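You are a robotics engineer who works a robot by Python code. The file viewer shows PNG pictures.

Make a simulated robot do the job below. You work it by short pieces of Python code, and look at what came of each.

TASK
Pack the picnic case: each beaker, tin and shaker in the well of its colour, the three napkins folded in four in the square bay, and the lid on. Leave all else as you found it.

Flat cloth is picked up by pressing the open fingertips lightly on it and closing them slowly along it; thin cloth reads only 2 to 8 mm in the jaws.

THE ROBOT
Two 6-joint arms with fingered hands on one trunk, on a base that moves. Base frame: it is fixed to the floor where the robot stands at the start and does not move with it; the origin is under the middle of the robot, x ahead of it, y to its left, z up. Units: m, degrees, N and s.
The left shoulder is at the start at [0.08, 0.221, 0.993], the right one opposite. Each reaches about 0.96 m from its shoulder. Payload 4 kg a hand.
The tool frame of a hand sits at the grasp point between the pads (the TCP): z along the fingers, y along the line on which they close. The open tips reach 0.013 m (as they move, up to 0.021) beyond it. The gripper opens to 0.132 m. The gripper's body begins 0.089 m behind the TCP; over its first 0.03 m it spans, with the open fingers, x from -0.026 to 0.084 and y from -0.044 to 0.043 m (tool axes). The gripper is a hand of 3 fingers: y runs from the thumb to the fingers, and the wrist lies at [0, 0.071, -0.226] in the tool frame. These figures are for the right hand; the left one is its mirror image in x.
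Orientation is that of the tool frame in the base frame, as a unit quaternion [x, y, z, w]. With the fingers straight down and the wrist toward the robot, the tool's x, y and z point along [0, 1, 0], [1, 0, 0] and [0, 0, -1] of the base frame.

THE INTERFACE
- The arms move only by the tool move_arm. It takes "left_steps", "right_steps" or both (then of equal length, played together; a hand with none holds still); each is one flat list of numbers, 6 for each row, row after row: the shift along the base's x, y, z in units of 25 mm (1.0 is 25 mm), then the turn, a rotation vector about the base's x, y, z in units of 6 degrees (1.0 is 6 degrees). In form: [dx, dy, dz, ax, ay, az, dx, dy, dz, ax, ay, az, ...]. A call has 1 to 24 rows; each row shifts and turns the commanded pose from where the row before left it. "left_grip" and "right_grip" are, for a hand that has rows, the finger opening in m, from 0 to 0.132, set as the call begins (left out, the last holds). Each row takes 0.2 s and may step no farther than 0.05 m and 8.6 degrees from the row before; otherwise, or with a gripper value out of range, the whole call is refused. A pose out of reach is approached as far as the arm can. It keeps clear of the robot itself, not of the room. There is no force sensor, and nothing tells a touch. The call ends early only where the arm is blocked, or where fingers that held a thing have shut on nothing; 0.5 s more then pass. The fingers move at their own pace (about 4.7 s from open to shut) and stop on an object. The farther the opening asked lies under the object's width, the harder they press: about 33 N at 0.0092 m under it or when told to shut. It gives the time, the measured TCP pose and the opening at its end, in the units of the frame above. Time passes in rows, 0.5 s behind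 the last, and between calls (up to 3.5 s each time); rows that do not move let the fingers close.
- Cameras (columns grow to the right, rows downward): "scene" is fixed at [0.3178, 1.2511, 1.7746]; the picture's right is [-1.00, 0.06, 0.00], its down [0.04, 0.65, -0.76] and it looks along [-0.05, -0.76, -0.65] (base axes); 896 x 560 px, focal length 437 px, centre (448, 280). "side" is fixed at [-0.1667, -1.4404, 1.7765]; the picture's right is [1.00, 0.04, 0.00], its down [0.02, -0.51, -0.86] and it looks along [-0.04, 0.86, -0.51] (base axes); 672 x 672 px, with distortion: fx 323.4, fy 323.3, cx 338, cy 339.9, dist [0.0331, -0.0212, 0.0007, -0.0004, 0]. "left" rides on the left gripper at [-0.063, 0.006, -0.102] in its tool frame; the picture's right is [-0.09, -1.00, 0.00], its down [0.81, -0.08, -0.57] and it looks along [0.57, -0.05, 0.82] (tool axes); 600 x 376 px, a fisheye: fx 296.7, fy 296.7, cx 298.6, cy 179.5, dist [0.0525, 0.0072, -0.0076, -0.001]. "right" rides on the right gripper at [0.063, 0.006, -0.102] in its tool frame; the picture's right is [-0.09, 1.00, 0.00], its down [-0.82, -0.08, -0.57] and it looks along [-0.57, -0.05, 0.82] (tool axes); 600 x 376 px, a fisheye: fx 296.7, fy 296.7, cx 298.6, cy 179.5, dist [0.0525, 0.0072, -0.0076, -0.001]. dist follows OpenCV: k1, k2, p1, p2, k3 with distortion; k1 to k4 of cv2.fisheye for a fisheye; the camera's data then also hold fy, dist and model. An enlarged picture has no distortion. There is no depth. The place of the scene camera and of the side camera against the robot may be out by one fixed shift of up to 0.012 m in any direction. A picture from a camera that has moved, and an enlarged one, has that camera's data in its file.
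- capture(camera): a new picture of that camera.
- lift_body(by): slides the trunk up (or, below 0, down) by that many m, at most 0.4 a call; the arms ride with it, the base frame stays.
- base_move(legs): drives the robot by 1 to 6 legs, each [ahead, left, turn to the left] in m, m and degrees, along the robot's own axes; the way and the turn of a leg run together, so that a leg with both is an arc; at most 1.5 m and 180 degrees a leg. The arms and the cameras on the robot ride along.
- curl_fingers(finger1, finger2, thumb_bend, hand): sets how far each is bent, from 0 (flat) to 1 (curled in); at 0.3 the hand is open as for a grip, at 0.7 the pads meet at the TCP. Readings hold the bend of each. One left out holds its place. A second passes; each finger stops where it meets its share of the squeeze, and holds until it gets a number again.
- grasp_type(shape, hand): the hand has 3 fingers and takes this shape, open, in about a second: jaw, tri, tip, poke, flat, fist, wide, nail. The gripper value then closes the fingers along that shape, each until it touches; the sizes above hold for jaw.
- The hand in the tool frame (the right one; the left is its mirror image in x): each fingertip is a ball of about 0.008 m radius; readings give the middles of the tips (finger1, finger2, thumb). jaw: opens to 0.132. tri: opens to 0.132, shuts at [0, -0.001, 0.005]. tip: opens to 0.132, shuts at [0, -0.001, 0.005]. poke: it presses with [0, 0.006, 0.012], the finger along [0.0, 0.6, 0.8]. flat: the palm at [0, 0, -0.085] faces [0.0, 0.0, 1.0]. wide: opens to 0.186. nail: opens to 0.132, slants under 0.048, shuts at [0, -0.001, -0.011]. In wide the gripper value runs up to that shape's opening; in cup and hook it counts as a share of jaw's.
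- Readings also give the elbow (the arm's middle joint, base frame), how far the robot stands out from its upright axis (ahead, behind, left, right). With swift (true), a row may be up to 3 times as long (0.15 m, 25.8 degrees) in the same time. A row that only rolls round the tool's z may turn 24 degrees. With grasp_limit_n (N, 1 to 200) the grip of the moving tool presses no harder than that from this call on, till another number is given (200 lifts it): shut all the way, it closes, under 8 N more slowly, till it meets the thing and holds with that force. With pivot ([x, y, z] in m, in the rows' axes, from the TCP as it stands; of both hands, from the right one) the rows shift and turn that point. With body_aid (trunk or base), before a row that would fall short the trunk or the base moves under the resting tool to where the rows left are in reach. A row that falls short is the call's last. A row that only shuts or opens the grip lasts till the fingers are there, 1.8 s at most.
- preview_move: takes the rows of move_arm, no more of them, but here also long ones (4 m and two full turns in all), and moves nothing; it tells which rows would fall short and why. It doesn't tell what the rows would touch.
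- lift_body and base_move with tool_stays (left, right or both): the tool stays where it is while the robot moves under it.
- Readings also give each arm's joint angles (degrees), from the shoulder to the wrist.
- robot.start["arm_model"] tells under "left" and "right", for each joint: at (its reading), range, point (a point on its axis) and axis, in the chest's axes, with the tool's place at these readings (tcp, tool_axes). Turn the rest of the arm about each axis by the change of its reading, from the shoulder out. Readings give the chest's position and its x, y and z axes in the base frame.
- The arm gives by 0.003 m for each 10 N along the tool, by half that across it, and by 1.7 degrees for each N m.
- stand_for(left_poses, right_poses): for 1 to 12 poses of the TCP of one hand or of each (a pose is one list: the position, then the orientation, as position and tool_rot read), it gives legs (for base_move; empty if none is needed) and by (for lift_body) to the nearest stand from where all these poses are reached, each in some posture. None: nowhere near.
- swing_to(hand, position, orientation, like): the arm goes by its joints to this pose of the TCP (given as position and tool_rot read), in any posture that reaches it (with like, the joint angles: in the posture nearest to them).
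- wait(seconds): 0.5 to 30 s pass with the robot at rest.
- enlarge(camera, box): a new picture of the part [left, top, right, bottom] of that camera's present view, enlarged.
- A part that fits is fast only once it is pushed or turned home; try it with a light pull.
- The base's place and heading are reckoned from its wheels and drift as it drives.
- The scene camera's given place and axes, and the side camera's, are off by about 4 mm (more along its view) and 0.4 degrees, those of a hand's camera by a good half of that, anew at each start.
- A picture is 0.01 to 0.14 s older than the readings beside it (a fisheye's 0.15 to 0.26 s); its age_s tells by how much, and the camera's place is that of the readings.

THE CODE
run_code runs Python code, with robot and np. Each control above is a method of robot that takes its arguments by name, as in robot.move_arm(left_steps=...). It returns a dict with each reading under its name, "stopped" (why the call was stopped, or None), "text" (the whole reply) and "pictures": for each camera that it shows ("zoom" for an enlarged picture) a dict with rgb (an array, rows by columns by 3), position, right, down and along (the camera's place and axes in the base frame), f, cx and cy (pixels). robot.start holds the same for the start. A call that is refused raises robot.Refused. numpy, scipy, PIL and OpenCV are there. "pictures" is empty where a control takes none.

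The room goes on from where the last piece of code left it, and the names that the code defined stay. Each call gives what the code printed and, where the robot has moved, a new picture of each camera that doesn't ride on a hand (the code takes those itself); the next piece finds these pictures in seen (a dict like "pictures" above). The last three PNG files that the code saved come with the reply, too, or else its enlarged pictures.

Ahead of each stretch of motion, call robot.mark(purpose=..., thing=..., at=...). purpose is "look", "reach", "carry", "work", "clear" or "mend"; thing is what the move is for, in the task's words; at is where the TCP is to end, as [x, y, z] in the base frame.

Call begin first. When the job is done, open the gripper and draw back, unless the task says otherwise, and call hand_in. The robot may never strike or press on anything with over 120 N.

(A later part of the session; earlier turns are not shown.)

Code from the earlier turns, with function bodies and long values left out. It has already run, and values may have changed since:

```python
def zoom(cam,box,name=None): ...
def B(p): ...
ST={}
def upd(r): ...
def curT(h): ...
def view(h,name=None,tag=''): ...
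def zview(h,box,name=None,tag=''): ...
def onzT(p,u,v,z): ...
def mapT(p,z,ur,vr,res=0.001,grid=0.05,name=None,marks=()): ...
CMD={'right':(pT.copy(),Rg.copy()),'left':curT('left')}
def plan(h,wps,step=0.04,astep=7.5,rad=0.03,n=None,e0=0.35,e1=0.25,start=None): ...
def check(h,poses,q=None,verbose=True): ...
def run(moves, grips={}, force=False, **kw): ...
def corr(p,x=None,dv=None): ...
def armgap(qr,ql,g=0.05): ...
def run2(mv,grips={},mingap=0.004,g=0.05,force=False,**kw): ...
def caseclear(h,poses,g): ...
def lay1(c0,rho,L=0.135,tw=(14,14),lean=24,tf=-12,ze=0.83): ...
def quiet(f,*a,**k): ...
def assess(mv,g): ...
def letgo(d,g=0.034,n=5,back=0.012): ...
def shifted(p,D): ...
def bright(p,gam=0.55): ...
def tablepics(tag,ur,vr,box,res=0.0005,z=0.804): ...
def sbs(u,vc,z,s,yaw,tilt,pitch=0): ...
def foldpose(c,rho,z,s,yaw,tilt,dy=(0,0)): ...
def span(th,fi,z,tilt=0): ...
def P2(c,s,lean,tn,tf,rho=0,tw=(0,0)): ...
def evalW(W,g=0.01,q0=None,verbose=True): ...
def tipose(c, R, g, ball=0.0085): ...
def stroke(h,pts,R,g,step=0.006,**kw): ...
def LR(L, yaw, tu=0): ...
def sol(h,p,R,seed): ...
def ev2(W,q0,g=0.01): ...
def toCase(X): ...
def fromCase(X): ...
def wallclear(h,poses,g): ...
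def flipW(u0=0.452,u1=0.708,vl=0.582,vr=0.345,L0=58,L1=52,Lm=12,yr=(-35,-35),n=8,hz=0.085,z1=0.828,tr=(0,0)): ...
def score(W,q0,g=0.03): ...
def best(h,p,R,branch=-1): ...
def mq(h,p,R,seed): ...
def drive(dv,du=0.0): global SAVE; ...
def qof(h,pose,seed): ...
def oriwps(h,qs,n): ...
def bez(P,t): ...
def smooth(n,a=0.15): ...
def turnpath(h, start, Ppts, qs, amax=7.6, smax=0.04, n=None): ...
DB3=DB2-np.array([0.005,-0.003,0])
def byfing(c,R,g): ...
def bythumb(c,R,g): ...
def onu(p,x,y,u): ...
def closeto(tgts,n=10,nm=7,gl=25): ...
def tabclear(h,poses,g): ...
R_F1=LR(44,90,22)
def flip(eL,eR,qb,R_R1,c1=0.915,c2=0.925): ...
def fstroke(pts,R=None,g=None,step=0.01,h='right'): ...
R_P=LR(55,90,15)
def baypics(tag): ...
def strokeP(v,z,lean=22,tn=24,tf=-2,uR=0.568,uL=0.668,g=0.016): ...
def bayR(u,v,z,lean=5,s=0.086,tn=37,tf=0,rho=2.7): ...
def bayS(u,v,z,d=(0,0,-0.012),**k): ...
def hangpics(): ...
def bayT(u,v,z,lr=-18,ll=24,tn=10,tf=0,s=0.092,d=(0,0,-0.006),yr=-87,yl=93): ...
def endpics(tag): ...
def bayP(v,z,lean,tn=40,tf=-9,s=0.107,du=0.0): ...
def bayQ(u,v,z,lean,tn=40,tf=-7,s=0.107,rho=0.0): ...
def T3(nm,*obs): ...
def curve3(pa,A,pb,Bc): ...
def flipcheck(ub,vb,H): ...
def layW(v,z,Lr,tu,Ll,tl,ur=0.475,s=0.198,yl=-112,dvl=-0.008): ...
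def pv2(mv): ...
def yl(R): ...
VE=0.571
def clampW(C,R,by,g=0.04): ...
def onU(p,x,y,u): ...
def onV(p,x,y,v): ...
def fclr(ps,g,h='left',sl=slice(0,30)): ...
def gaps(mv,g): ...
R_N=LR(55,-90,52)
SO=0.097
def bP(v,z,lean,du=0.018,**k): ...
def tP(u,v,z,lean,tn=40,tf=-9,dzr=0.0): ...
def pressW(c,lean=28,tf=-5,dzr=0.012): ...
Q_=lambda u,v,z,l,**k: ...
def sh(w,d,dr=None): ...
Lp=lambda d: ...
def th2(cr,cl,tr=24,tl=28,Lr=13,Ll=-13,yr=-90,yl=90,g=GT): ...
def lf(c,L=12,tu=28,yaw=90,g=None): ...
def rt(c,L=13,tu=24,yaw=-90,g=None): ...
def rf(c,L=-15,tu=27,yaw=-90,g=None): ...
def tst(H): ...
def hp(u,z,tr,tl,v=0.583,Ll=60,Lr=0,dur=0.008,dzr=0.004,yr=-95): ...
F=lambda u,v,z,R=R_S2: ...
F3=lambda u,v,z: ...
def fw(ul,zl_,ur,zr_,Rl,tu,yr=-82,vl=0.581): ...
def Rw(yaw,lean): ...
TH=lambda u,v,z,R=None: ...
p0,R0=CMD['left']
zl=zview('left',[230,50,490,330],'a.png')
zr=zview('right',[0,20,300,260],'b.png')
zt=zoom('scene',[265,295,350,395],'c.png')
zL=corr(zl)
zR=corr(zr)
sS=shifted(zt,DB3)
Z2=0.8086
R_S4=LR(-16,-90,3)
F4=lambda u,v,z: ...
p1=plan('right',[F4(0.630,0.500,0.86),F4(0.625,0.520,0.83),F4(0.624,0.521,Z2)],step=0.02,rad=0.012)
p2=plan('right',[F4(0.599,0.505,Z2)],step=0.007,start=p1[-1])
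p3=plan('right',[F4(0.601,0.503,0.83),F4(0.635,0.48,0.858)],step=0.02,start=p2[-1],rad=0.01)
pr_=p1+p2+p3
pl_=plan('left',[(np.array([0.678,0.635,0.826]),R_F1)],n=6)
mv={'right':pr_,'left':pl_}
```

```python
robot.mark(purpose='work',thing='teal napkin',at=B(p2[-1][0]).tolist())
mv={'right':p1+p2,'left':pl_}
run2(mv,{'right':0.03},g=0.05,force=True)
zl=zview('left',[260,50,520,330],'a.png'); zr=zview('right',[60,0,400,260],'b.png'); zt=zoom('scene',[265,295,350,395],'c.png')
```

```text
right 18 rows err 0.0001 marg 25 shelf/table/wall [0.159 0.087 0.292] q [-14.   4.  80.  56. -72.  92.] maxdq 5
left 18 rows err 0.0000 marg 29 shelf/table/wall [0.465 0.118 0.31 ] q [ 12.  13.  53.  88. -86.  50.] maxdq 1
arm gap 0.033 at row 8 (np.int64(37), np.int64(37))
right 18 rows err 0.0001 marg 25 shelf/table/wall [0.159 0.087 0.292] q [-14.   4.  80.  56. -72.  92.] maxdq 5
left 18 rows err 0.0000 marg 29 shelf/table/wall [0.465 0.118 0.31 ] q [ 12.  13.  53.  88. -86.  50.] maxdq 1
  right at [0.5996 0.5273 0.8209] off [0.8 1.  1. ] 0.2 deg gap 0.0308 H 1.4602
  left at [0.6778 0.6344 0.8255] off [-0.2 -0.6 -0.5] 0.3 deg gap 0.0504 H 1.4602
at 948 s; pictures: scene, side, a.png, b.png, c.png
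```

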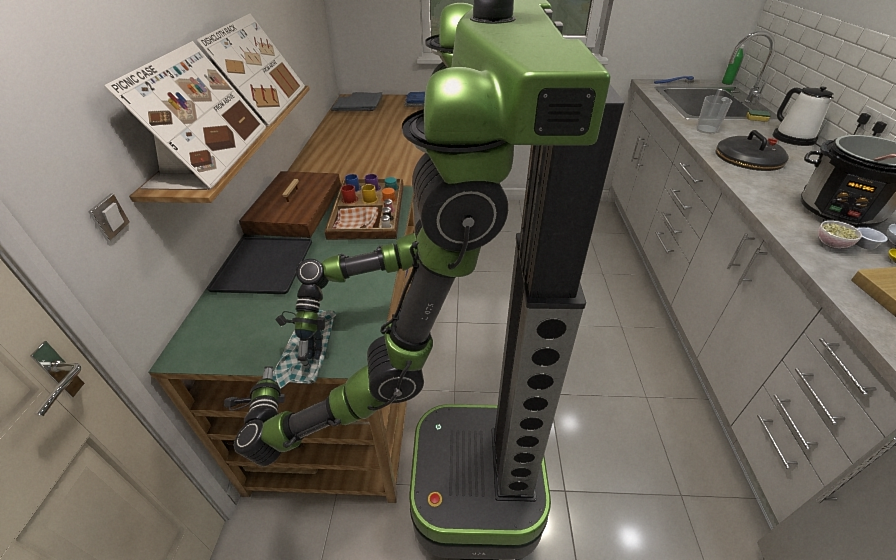

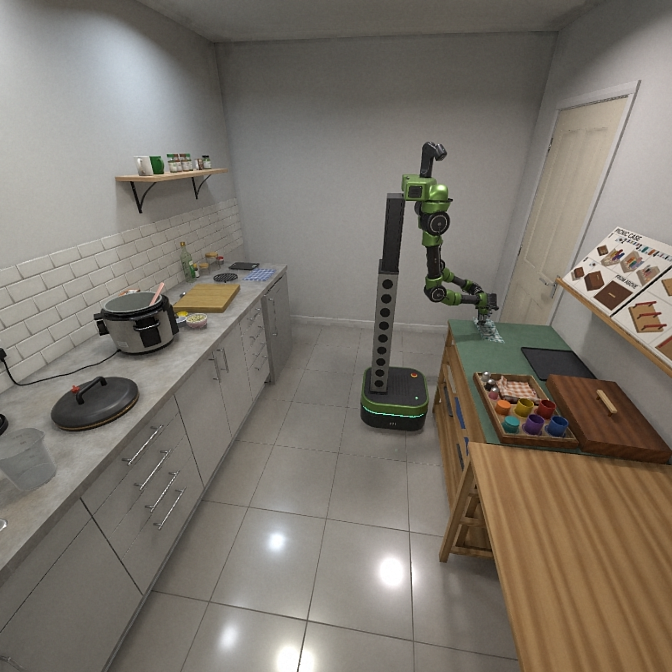

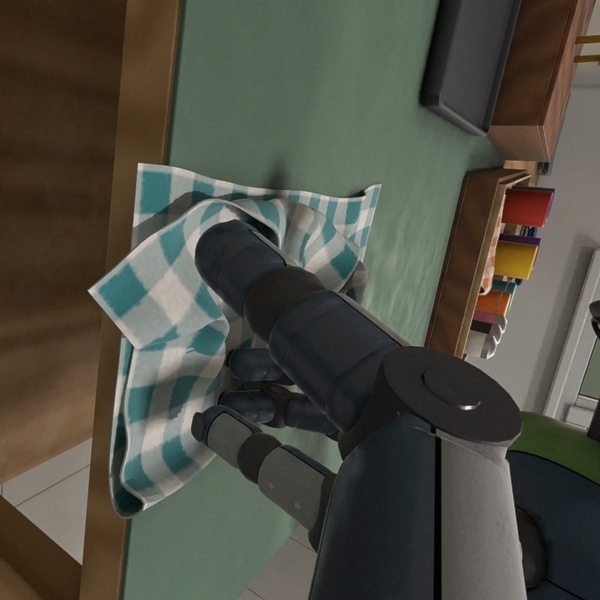

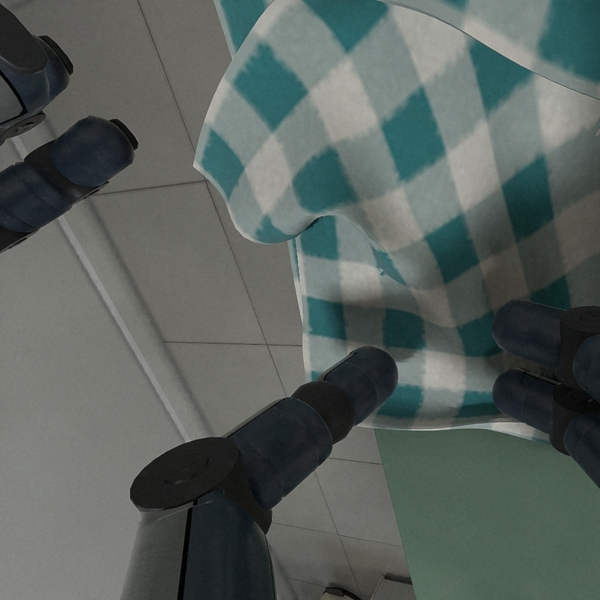

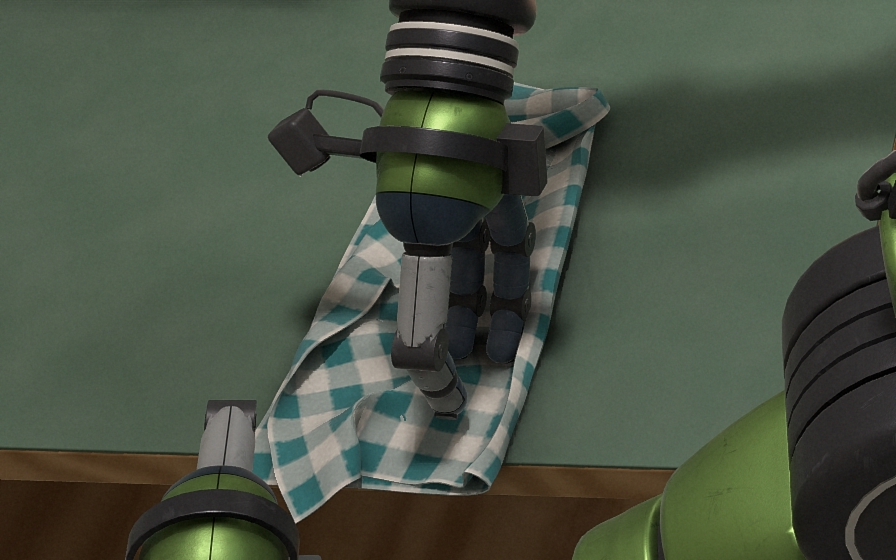

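```python
p3=plan('right',[F4(0.601,0.504,0.83),F4(0.645,0.505,0.858)],step=0.02,rad=0.01); print(gaps({'right':p3},0.05))
run2({'right':p3},g=0.05,force=True)
zl=zview('left',[270,80,470,320],'a.png'); zr=zview('right',[60,0,400,300],'b.png'); zt=zoom('scene',[265,345,335,395],'c.png')
```

```text
[0.061, 0.057, 0.046, 0.039, 0.036, 0.034]
right 6 rows err 0.0001 marg 38 shelf/table/wall [0.178 0.096 0.304] q [-12.  10.  81.  55. -77.  97.] maxdq 2
arm gap 0.034 at row 5 (np.int64(33), np.int64(36))
right 6 rows err 0.0001 marg 38 shelf/table/wall [0.178 0.096 0.304] q [-12.  10.  81.  55. -77.  97.] maxdq 2
  right at [0.6451 0.5268 0.8683] off [ 0.3  0.6 -1. ] 0.2 deg gap 0.0312 H 1.4602
at 950 s; pictures: scene, side, a.png, b.png, c.png
```

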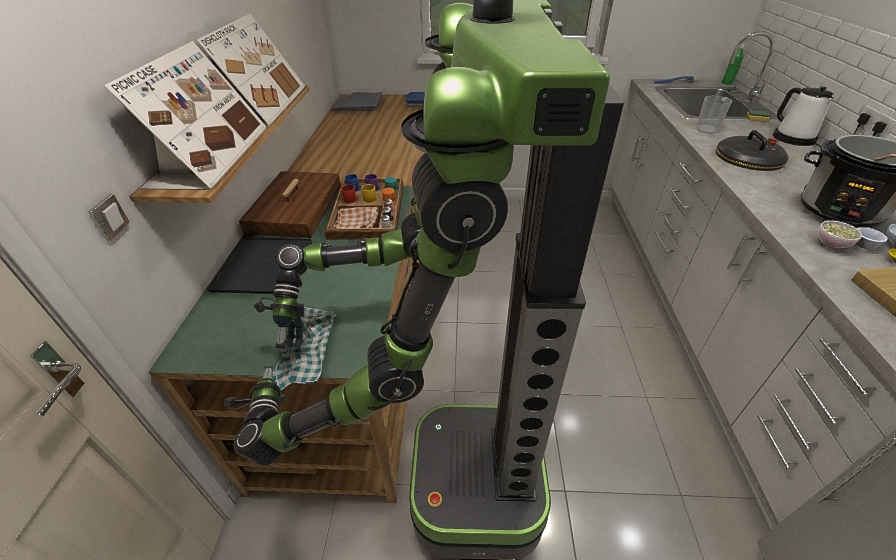

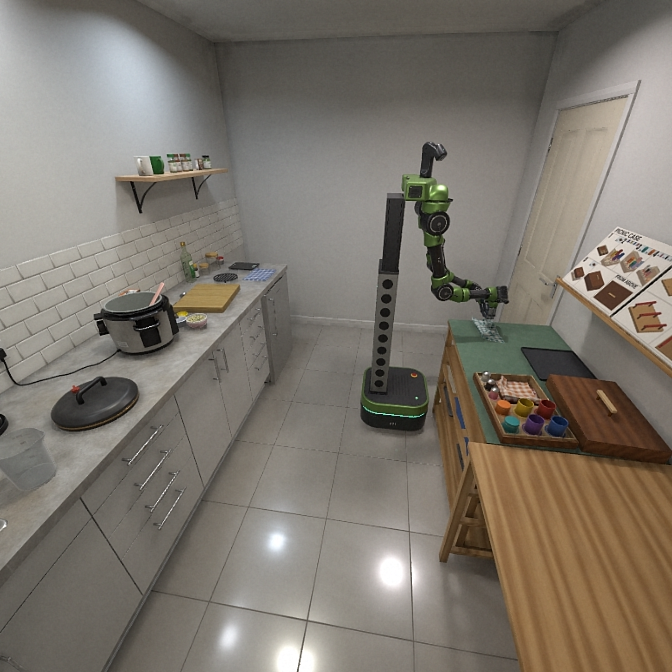

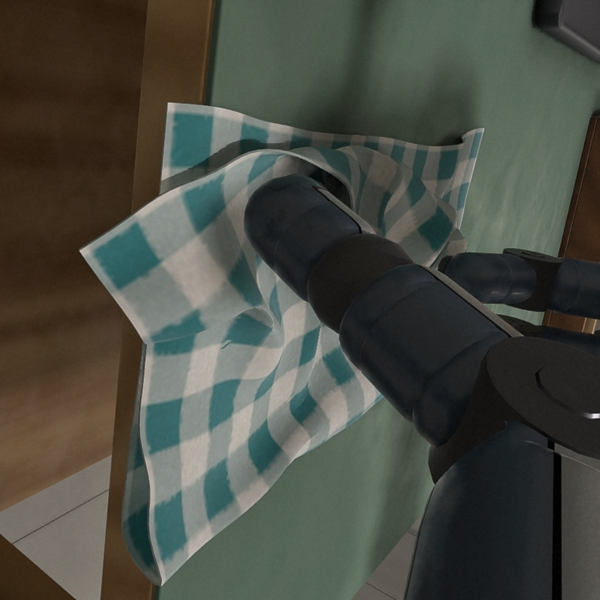

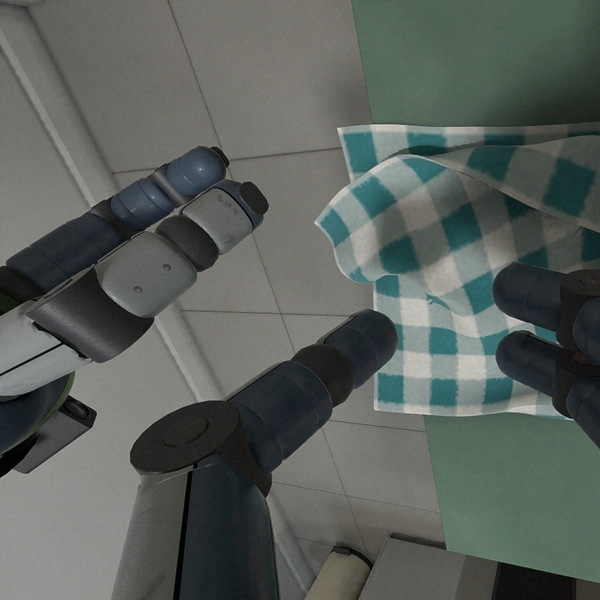

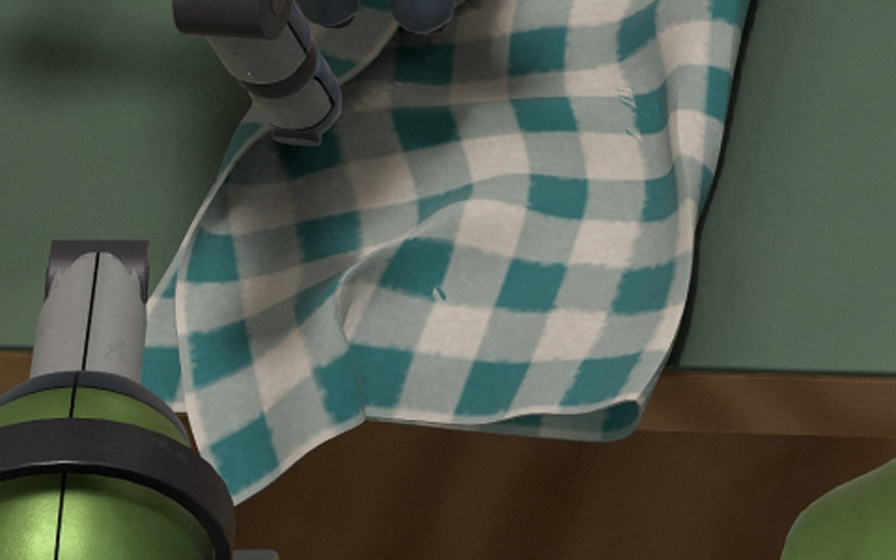

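```python
zL=corr(zl); zR=corr(zr)
T3('low corner',(zL,168,103),(zR,337,128)); T3('top corner',(zL,79,251),(zR,315,222)); T3('sq3',(zL,204,203),(zR,373,195)); T3('fold end',(zL,162,585),(zR,375,410))
print('edge',onzT(zL,208,103,0.80).round(4),onzT(zR,371,124,0.80).round(4))
mapT(zR,0.807,(0.55,0.73),(0.46,0.64),res=0.0003,grid=0.01,name='a.png');
RT3=LR(14,-90,6); TT=lambda u,v,z: bythumb([u,v,z],RT3,0.04)
ql=np.array(ST['left_joint angles'])
for c in ((0.694,0.548,0.808),(0.694,0.558,0.808),(0.668,0.556,0.809)):
    m,q=mq('right',*TT(*c),ST['right_joint angles']); print(m,armgap(q,ql,0.05))
```

```text
low corner [0.7009 0.5881 0.7986] [0.0026, 0.0026]
top corner [0.6634 0.6135 0.7949] [0.0029, 0.0029]
sq3 [0.6751 0.5752 0.8041] [0.0032, 0.0032]
fold end [0.5666 0.5927 0.8163] [0.002, 0.002]
edge [0.6992 0.5723 0.8   ] [0.7036 0.5721 0.8   ]
45 (np.float64(0.0010259557602491365), np.int64(39), np.int64(30))
46 (np.float64(-0.006765976148457486), np.int64(39), np.int64(30))
44 (np.float64(-0.004832832000391002), np.int64(39), np.int64(32))
at 950 s; pictures: a.png
```

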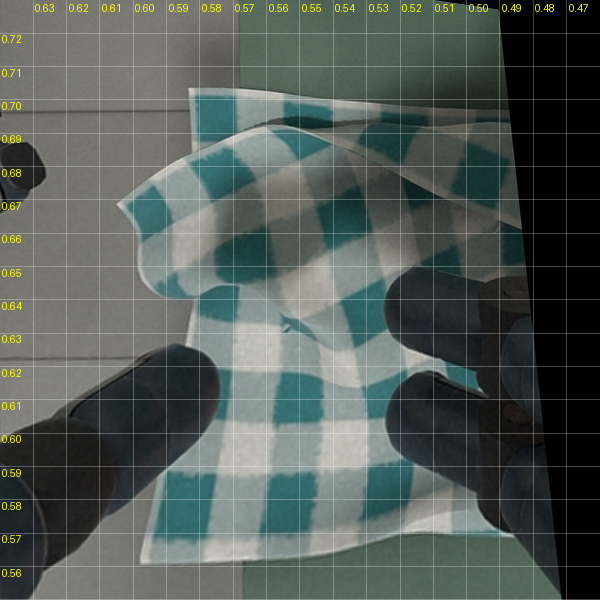

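```python
robot.mark(purpose='work',thing='teal napkin',at=B([0.681,0.56,0.82]).tolist())
upd(robot.lift_body(by=-0.05,tool_stays='both')); SAVE={k:ST[k] for k in ('chest position','chest axes')}
print(ST['chest position'][2],{h:((curT(h)[0]-CMD[h][0])*1000).round(1) for h in CMD})
F5=lambda u,v,z,yaw: byfing([u,v,z],Rw(yaw,-14),0.03)
p1=plan('right',[F5(0.664,0.545,0.845,-80),F5(0.668,0.556,0.825,-78),F5(0.668,0.556,Z2,-78)],step=0.018,rad=0.01)
p2=plan('right',[F5(0.681,0.540,Z2,-100)],step=0.006,astep=5,start=p1[-1])
pl_=plan('left',[byfing([0.675,0.690,0.765],R_P,0.05)],n=7)
mv={'right':p1+p2,'left':pl_}; print(len(p1+p2),gaps(mv,0.05)); check('right',p1+p2); check('left',pl_); print(tabclear('left',pl_,0.05))
ok=pv2({'right':p1+p2,'left':(pl_+[pl_[-1]]*24)[:len(p1+p2)]})
```

```text
1.41 {'right': array([ 0.4,  0.1, -0.4]), 'left': array([-0.5,  0. , -0.2])}
14 [0.034, 0.029, 0.023, 0.017, 0.017, 0.019, 0.022, 0.022, 0.023, 0.026, 0.029, 0.033, 0.035, 0.037]
right 14 rows err 0.0001 marg 29 shelf/table/wall [0.121 0.088 0.265] q [-16.  17.  73.  51. -68. 107.] maxdq 6
left 7 rows err 0.0000 marg 14 shelf/table/wall [0.49  0.133 0.299] q [  19.   26.   29.   90. -101.   47.] maxdq 6
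[0.049, 0.052, 0.057, 0.061, 0.066, 0.07, 0.073]
PV: ['every row is in reach']
at 951 s; pictures: scene, side
```

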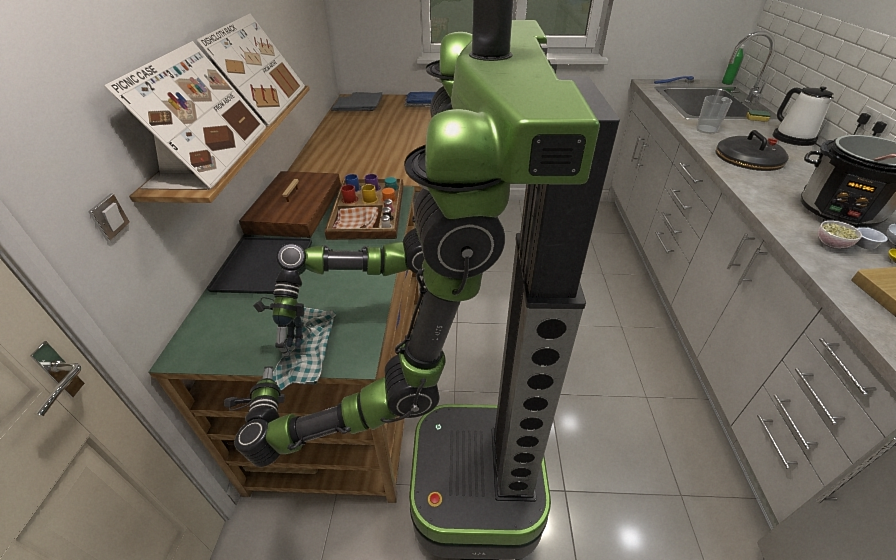

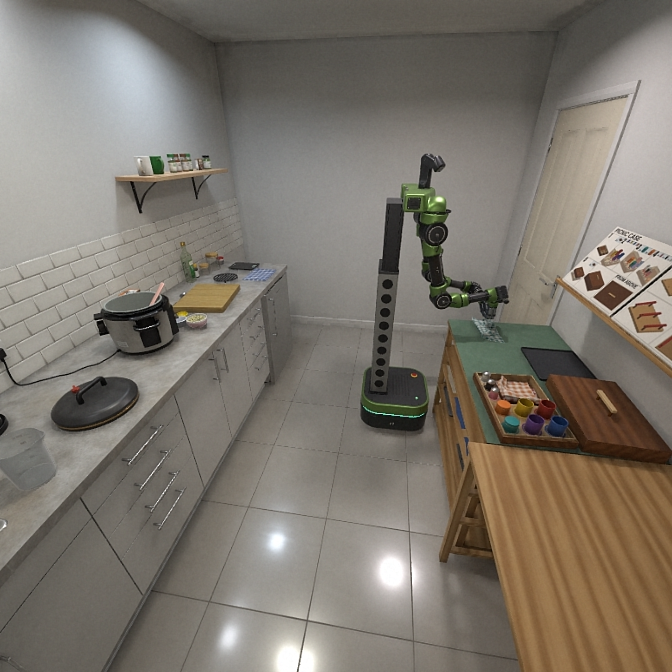

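```python
run2(mv,g=0.05,force=True)
zl=zview('left',[250,60,470,320],'a.png'); zr=zview('right',[60,0,400,300],'b.png'); zt=zoom('scene',[255,345,335,395],'c.png')
```

```text
right 14 rows err 0.0001 marg 29 shelf/table/wall [0.121 0.088 0.265] q [-16.  17.  73.  51. -68. 107.] maxdq 6
left 14 rows err 0.0000 marg 14 shelf/table/wall [0.49  0.133 0.299] q [  19.   26.   29.   90. -101.   47.] maxdq 6
arm gap 0.017 at row 4 (np.int64(34), np.int64(34))
right 14 rows err 0.0001 marg 29 shelf/table/wall [0.121 0.088 0.265] q [-16.  17.  73.  51. -68. 107.] maxdq 6
left 14 rows err 0.0000 marg 14 shelf/table/wall [0.49  0.133 0.299] q [  19.   26.   29.   90. -101.   47.] maxdq 6
  right at [0.6857 0.5626 0.8203] off [0.9 1.3 1.2] 0.5 deg gap 0.0317 H 1.4101
  left at [0.6743 0.6747 0.7951] off [ 0.6 -0.1 -0.1] 0.2 deg gap 0.0504 H 1.4101
at 955 s; pictures: scene, side, a.png, b.png, c.png
```

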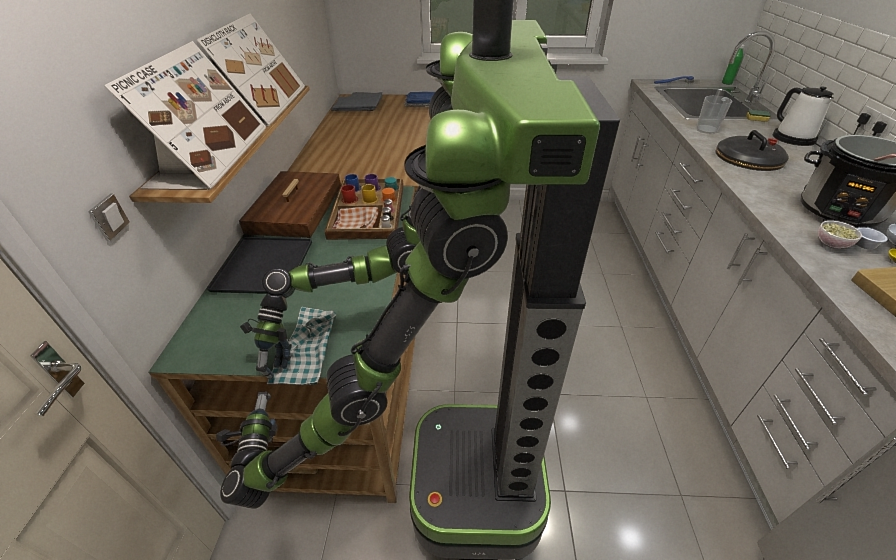

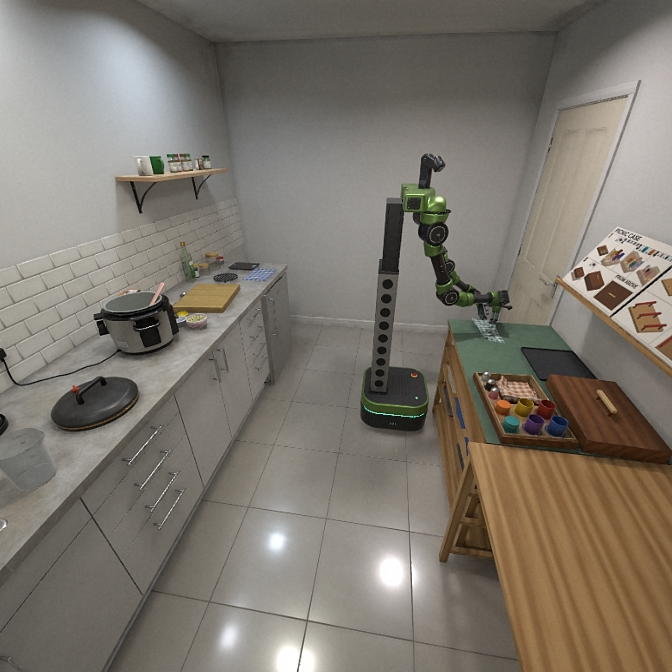

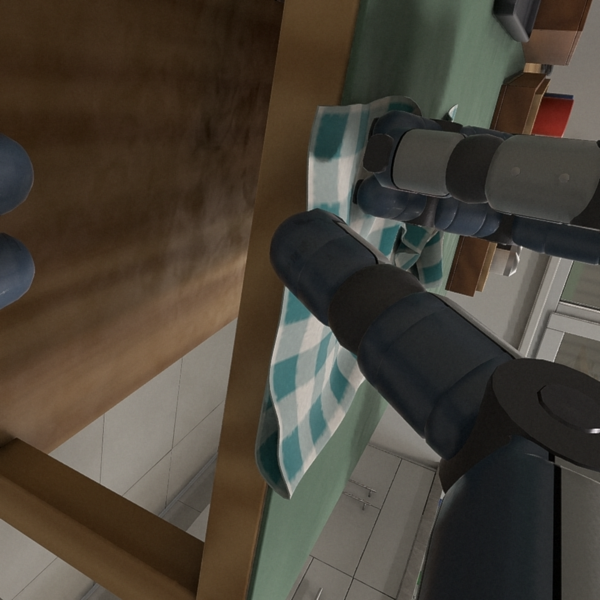

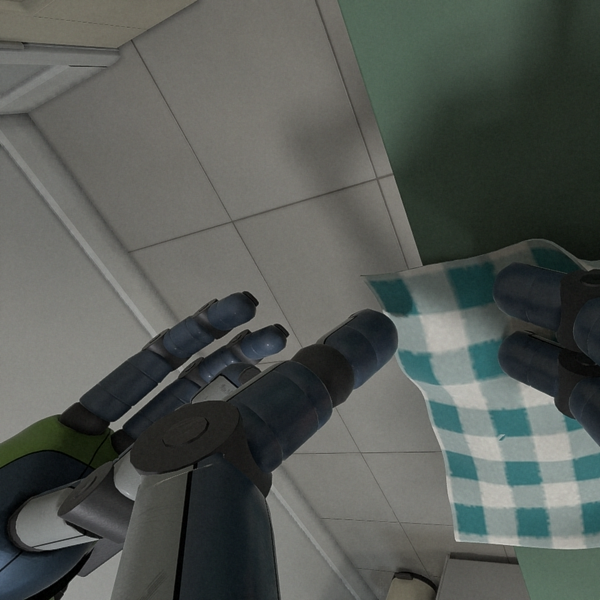

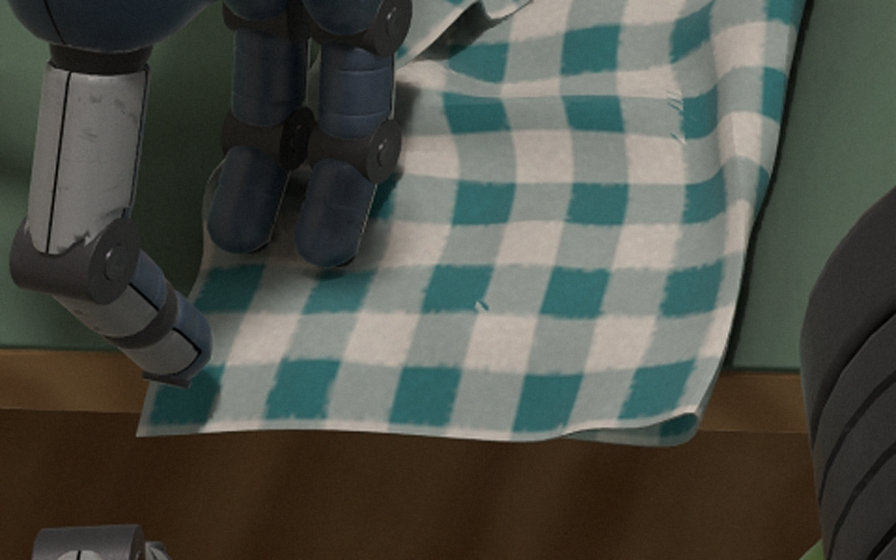

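```python
import inspect
print({k:(v if k not in ('text','pictures') else '...') for k,v in ST.items()})
print(curT('left'),curT('right'))
```

```text
{'stopped': None, 'clock': 955.3, 'left_position': [0.7411, 0.6005, 0.7951], 'left_tool_rot': [-0.014, 0.881, -0.465, 0.091], 'left_finger_gap': 0.0504, 'left_shape': 'jaw', 'left_bend': [0.55, 0.55, 0.55], 'left_fingertips': [[-0.0122, 0.0328, 0.0052], [0.0118, 0.0333, 0.0052], [-0.0005, -0.0339, 0.0044]], 'left_joint angles': [19.0, 25.6, 0.0, 29.8, 89.8, -100.9, 47.2], 'left_elbow': [0.453, 0.759, 1.088], 'right_position': [0.7407, 0.4878, 0.8203], 'right_tool_rot': [0.983, -0.141, 0.018, -0.118], 'right_finger_gap': 0.0317, 'right_shape': 'jaw', 'right_bend': [0.61, 0.61, 0.6], 'right_fingertips': [[0.0122, 0.0233, 0.0051], [-0.0125, 0.0243, 0.0052], [0.0005, -0.0237, 0.004]], 'right_joint angles': [-16.4, 16.7, 0.0, 73.3, 50.2, -67.4, 107.5], 'right_elbow': [0.369, 0.299, 1.062], 'trunk travel left (down, up)': [-0.662, 0.178], 'robot x, y, heading': [0.1643, 0.4948, -4.4], 'stands out': [0.66, 0.29, 0.42, 0.31], 'chest position': [0.1689, 0.497, 1.4101], 'chest axes': [[0.9969, -0.0783, -0.0022], [0.0783, 0.9969, -0.0009], [0.0023, 0.0007, 1.0]], 'arm_model': {'left': {'at': [39.62, 12.72, 0.0, 89.49, -28.09, -105.13, -39.21], 'range': [[-107.0, 107.0], [-66.0, 124.0], [0.0, 0.0], [2.0, 147.0], [-164.0, 164.0], [-115.0, 115.0], [-172.0, 172.0]], 'point': [[0.0775, 0.2208, 0.1039], [0.0777, 0.2208, 0.0003], [0.097, 0.2366, -0.1094], [0.1706, 0.2971, -0.3569], [0.2592, 0.3704, -0.3707], [0.4342, 0.5154, -0.3211], [0.41, 0.5365, -0.3833]], 'axis': [[-0.0023, 0.0, 1.0], [0.6377, -0.7702, 0.0015], [0.0, 0.0, 0.0], [0.6377, -0.7702, 0.0015], [-0.7523, -0.6233, -0.2132], [0.6404, -0.616, -0.4588], [0.3457, -0.3023, 0.8883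]], 'slides': [False, False, False, False, False, False, False], 'tcp': [0.4438, 0.5972, -0.5427], 'tool_axes': [[-0.0626, 0.9371, 0.3433], [0.9394, -0.0608, 0.3373], [0.337, 0.3436, -0.8766]]}, 'right': {'at': [29.88, 76.96, 0.0, 130.49, 20.69, 114.98, -14.59], 'range': [[-107.0, 107.0], [-66.0, 124.0], [0.0, 0.0], [2.0, 147.0], [-164.0, 164.0], [-115.0, 115.0], [-172.0, 172.0]], 'point': [[0.0775, -0.2208, 0.1039], [0.0777, -0.2208, 0.0003], [0.1728, -0.2754, -0.0248], [0.402, -0.4071, -0.0465], [0.3872, -0.3987, 0.068], [0.2937, -0.3453, 0.2742], [0.2488, -0.3453, 0.2205]], 'axis': [[0.0023, 0.0, -1.0], [-0.4982, -0.8671, -0.0012], [0.0, 0.0, 0.0], [-0.4982, -0.8671, -0.0012], [-0.4018, 0.2297, 0.8864], [-0.1946, -0.9673, 0.1624], [-0.6414, 0.0002, -0.7672]], 'slides': [False, False, False, False, False, False, False], 'tcp': [0.2234, -0.3454, 0.0485], 'tool_axes': [[0.0014, 1.0, -0.0009], [1.0, -0.0014, 0.0019], [0.0019, -0.0009, -1.0]]}}, "right joints allow a turn about the tool's z of": [50.0, -300.0], "left joints allow a turn about the tool's z of": [20.0, -100.0], 'stopped in row 10 (right hand)': 'the held thing left the tool; the commanded pose is now the measured one', 'stopped in row 14 (left hand)': 'the held thing left the tool; the commanded pose is now the measured one', 'stopped in row 3 (left hand)': 'the held thing left the tool; the commanded pose is now the measured one', 'right hand out of reach, approached as far as the arm can': "row 5 (row 5: the arm would meet the robot's body; short by 0.013 m and 1.0 degrees)", 'left hand out of reach, approached as far as the arm can': 'row 6 (row 6: the arm is stretched; short by 0.004 m and 2.0 degrees)'}
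(array([0.6743, 0.6747, 0.7951]), array([[-0.9663,  0.0003,  0.2576],
       [-0.2114,  0.5707, -0.7935],
       [-0.1472, -0.8212, -0.5514]])) (array([0.6857, 0.5626, 0.8203]), array([[ 0.9838, -0.1739,  0.0446],
       [-0.1795, -0.9558,  0.2327],
       [ 0.0021, -0.237 , -0.9715]]))
at 955 s; pictures: none, as the robot has not moved
```

```python
import dis, types
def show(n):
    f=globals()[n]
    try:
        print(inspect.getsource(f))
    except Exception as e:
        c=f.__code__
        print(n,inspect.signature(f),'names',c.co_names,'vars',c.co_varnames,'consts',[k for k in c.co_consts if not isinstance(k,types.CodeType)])
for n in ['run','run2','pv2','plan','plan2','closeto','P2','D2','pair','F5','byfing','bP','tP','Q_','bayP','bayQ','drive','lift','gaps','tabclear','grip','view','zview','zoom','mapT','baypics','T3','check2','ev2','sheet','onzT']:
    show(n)
```

```text
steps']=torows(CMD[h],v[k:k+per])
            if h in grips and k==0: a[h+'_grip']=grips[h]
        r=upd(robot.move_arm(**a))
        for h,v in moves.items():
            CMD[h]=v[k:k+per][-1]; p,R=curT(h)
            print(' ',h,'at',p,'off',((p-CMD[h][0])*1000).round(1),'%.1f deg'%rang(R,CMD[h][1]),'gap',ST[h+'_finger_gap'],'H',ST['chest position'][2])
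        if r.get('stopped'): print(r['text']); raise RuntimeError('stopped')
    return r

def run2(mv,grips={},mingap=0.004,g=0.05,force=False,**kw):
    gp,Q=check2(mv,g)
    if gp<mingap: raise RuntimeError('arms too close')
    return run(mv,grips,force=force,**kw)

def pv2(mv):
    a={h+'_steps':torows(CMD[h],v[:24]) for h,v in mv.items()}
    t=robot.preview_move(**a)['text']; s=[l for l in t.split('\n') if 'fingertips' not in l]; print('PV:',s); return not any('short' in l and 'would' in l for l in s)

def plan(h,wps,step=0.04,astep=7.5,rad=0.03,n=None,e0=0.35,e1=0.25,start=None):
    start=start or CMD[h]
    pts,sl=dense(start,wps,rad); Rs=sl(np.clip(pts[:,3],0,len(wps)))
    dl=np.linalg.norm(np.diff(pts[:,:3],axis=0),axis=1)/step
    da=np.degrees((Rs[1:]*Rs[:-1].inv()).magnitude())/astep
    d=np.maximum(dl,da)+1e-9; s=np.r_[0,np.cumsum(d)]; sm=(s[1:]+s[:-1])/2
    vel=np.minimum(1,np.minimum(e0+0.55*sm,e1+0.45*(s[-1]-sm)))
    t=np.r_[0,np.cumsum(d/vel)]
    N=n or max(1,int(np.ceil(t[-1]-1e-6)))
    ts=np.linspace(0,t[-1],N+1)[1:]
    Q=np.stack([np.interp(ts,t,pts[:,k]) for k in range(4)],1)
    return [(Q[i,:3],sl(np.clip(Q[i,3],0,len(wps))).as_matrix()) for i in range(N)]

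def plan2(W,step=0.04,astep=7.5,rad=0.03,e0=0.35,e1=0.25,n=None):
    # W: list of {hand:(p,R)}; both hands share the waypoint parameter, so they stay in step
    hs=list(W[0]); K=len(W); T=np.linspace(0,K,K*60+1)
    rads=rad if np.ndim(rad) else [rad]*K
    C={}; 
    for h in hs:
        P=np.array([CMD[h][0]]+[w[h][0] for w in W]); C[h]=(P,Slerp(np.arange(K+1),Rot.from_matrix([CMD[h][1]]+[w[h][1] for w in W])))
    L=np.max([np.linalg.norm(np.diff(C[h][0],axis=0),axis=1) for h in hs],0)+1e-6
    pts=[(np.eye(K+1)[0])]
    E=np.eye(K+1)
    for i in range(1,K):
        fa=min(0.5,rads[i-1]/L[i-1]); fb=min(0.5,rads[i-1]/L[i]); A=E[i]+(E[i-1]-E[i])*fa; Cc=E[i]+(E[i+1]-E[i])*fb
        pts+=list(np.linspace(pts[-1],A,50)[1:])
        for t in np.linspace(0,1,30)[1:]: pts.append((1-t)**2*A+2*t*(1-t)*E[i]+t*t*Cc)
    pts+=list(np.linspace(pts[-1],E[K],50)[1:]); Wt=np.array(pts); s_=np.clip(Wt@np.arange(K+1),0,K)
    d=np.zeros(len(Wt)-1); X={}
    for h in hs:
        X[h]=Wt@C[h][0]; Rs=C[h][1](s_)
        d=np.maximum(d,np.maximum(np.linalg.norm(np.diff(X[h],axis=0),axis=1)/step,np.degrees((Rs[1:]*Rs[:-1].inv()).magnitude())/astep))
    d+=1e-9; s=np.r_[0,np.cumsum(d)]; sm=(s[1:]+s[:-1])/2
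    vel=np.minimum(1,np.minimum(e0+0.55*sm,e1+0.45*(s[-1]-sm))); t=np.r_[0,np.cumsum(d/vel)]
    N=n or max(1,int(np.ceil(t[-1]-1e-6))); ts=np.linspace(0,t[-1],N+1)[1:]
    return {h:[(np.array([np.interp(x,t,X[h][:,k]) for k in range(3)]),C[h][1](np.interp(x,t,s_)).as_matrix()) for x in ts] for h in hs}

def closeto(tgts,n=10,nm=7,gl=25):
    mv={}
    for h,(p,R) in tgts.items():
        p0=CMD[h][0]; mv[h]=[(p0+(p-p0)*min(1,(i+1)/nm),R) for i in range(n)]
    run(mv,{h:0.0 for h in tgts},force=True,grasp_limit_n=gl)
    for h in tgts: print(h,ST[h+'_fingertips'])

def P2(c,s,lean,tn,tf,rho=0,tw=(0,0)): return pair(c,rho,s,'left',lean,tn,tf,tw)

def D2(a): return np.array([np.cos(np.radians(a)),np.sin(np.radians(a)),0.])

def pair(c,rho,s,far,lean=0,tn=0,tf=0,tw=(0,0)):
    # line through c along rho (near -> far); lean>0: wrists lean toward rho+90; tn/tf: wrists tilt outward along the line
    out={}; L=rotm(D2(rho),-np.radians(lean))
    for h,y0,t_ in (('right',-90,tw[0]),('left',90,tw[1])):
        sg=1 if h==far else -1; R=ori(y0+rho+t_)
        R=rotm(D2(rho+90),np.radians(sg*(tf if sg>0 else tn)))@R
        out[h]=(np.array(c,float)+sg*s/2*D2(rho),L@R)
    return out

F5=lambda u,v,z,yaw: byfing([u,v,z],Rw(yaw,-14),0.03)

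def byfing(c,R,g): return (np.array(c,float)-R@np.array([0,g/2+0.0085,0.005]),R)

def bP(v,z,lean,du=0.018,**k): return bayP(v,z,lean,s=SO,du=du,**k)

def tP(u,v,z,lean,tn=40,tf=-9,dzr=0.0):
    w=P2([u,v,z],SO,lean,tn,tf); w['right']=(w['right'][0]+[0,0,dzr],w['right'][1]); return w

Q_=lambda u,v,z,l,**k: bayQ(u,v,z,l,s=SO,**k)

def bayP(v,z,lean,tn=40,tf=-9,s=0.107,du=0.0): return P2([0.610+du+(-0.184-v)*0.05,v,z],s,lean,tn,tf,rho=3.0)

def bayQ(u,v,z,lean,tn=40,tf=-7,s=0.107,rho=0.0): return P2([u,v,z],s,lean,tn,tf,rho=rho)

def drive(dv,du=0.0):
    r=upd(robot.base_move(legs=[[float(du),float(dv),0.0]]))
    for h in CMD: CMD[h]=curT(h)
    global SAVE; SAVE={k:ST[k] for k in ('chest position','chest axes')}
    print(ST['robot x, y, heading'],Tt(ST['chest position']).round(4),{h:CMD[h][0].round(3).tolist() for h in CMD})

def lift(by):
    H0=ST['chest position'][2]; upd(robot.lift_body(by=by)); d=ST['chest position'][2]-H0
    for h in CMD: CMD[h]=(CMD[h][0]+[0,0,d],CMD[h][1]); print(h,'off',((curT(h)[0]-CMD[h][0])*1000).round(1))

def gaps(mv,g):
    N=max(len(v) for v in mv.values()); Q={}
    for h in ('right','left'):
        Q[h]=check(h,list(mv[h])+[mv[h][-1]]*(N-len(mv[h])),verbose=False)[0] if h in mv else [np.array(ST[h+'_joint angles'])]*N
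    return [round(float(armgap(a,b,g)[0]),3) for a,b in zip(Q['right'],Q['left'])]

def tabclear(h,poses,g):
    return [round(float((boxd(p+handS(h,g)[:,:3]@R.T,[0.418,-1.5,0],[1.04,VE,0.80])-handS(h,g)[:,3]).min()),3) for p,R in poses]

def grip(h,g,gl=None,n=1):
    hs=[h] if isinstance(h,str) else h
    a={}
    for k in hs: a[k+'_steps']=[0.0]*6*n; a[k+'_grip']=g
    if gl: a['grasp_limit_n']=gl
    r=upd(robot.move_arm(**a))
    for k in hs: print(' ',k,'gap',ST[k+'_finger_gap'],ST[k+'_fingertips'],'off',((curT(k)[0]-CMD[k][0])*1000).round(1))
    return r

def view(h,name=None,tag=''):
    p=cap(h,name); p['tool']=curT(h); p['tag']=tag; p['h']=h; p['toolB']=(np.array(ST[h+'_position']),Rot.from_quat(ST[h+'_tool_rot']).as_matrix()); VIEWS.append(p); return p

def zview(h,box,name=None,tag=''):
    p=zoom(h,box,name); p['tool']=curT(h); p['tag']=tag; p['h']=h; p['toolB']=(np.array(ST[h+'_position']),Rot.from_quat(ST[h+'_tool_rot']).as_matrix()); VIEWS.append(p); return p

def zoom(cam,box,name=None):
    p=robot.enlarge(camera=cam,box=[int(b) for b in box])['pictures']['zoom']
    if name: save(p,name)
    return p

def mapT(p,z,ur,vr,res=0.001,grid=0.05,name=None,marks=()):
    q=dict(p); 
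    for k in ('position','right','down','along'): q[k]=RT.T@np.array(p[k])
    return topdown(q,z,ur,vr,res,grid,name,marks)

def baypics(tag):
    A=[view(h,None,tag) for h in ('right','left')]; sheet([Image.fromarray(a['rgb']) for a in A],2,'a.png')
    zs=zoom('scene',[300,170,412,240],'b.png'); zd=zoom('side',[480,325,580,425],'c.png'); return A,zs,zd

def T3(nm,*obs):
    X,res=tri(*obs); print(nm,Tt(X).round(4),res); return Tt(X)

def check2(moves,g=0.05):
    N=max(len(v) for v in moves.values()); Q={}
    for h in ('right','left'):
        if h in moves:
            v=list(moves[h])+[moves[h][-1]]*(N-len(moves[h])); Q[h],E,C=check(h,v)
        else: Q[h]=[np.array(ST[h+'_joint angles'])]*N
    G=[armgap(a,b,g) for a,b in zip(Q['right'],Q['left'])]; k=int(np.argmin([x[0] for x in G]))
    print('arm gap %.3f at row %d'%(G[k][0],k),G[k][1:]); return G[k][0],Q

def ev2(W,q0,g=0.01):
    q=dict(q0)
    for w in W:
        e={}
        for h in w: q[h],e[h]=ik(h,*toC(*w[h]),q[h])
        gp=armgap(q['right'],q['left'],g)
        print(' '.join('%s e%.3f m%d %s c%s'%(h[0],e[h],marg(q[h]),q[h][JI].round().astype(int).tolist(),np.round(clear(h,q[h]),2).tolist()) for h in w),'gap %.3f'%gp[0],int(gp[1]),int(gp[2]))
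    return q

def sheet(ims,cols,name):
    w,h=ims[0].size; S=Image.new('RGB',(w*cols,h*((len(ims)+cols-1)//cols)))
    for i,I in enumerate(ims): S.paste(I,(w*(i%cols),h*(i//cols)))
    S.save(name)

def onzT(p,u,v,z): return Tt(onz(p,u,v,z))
at 955 s; pictures: none, as the robot has not moved
```

```python
a=view('left','a.png'); zs=zoom('scene',[245,295,385,400],'b.png'); zd=zoom('side',[455,305,525,355],'c.png')
print(CMD['left'][0],CMD['right'][0],VE,SO)
print(R_P.round(3),R_N.round(3))
```

```text
[0.6737 0.6747 0.7952] [0.6847 0.5613 0.8191] 0.571 0.097
[[-0.966  0.     0.259]
 [-0.212  0.574 -0.791]
 [-0.148 -0.819 -0.554]] [[ 0.616  0.     0.788]
 [ 0.646 -0.574 -0.504]
 [ 0.452  0.819 -0.353]]
at 955 s; pictures: a.png, b.png, c.png
```

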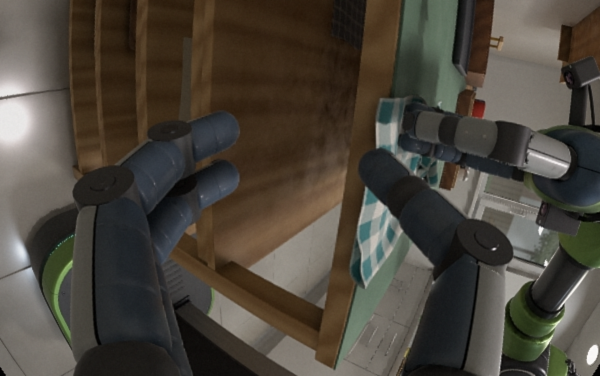

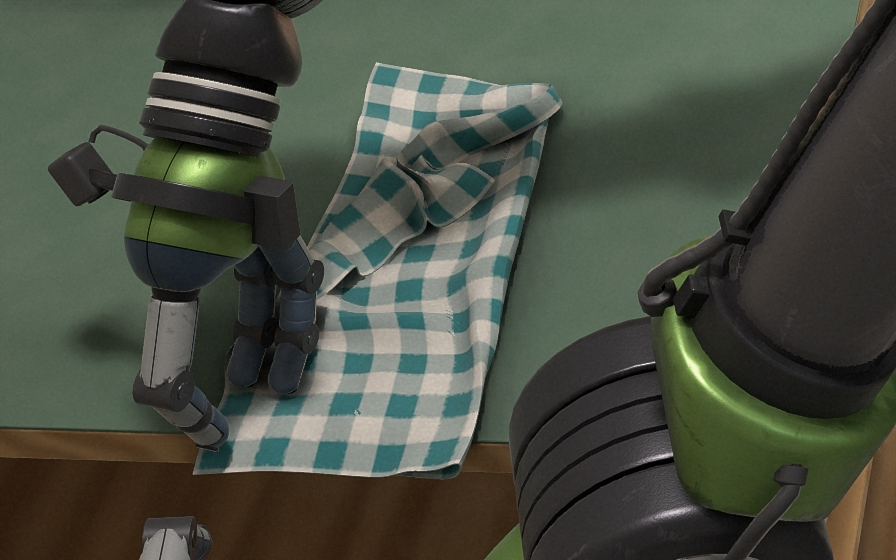

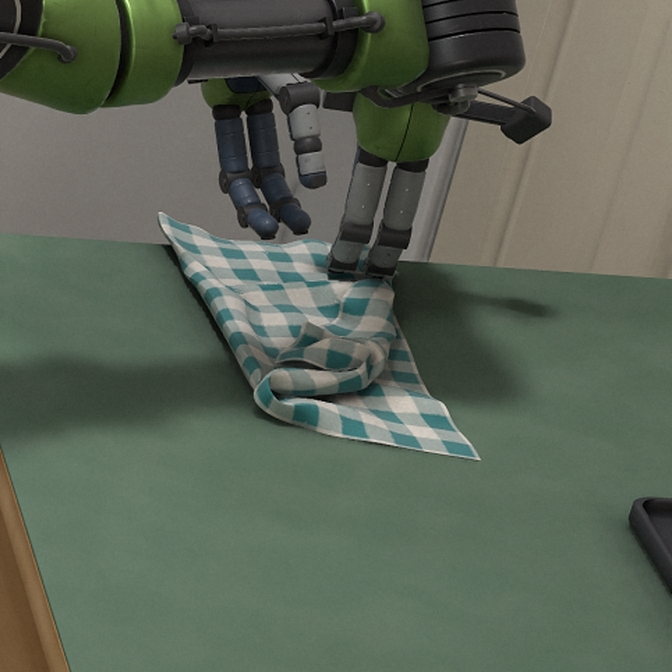

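```python
p,R=CMD['right']
w1=(np.array([0.60,0.51,0.868]),LR(8,-90,16))
mv={'right':plan('right',[(p+[0,0,0.03],R),w1],rad=0.02)}
print(len(mv['right']),gaps(mv,0.05),tabclear('right',mv['right'],0.03))
if pv2(mv):
    robot.mark(purpose='reach',thing='teal napkin',at=B(w1[0]).tolist())
    run2(mv,{'right':0.03})
a=view('left','a.png'); zs=zoom('scene',[245,295,385,400],'b.png'); zl=zview('left',[300,60,480,300],'c.png')
```

```text
7 [0.042, 0.05, 0.059, 0.075, 0.09, 0.1, 0.107] [0.016, 0.031, 0.037, 0.043, 0.047, 0.049, 0.05]
PV: ['every row is in reach']
right 7 rows err 0.0000 marg 36 shelf/table/wall [0.17  0.105 0.265] q [-26.   1. 105.  23. -79. 112.] maxdq 7
arm gap 0.042 at row 0 (np.int64(30), np.int64(30))
right 7 rows err 0.0000 marg 36 shelf/table/wall [0.17  0.105 0.265] q [-26.   1. 105.  23. -79. 112.] maxdq 7
  right at [0.6008 0.5112 0.8679] off [ 0.8  1.2 -0.1] 0.1 deg gap 0.031 H 1.4101
at 957 s; pictures: scene, side, a.png, b.png, c.png
```

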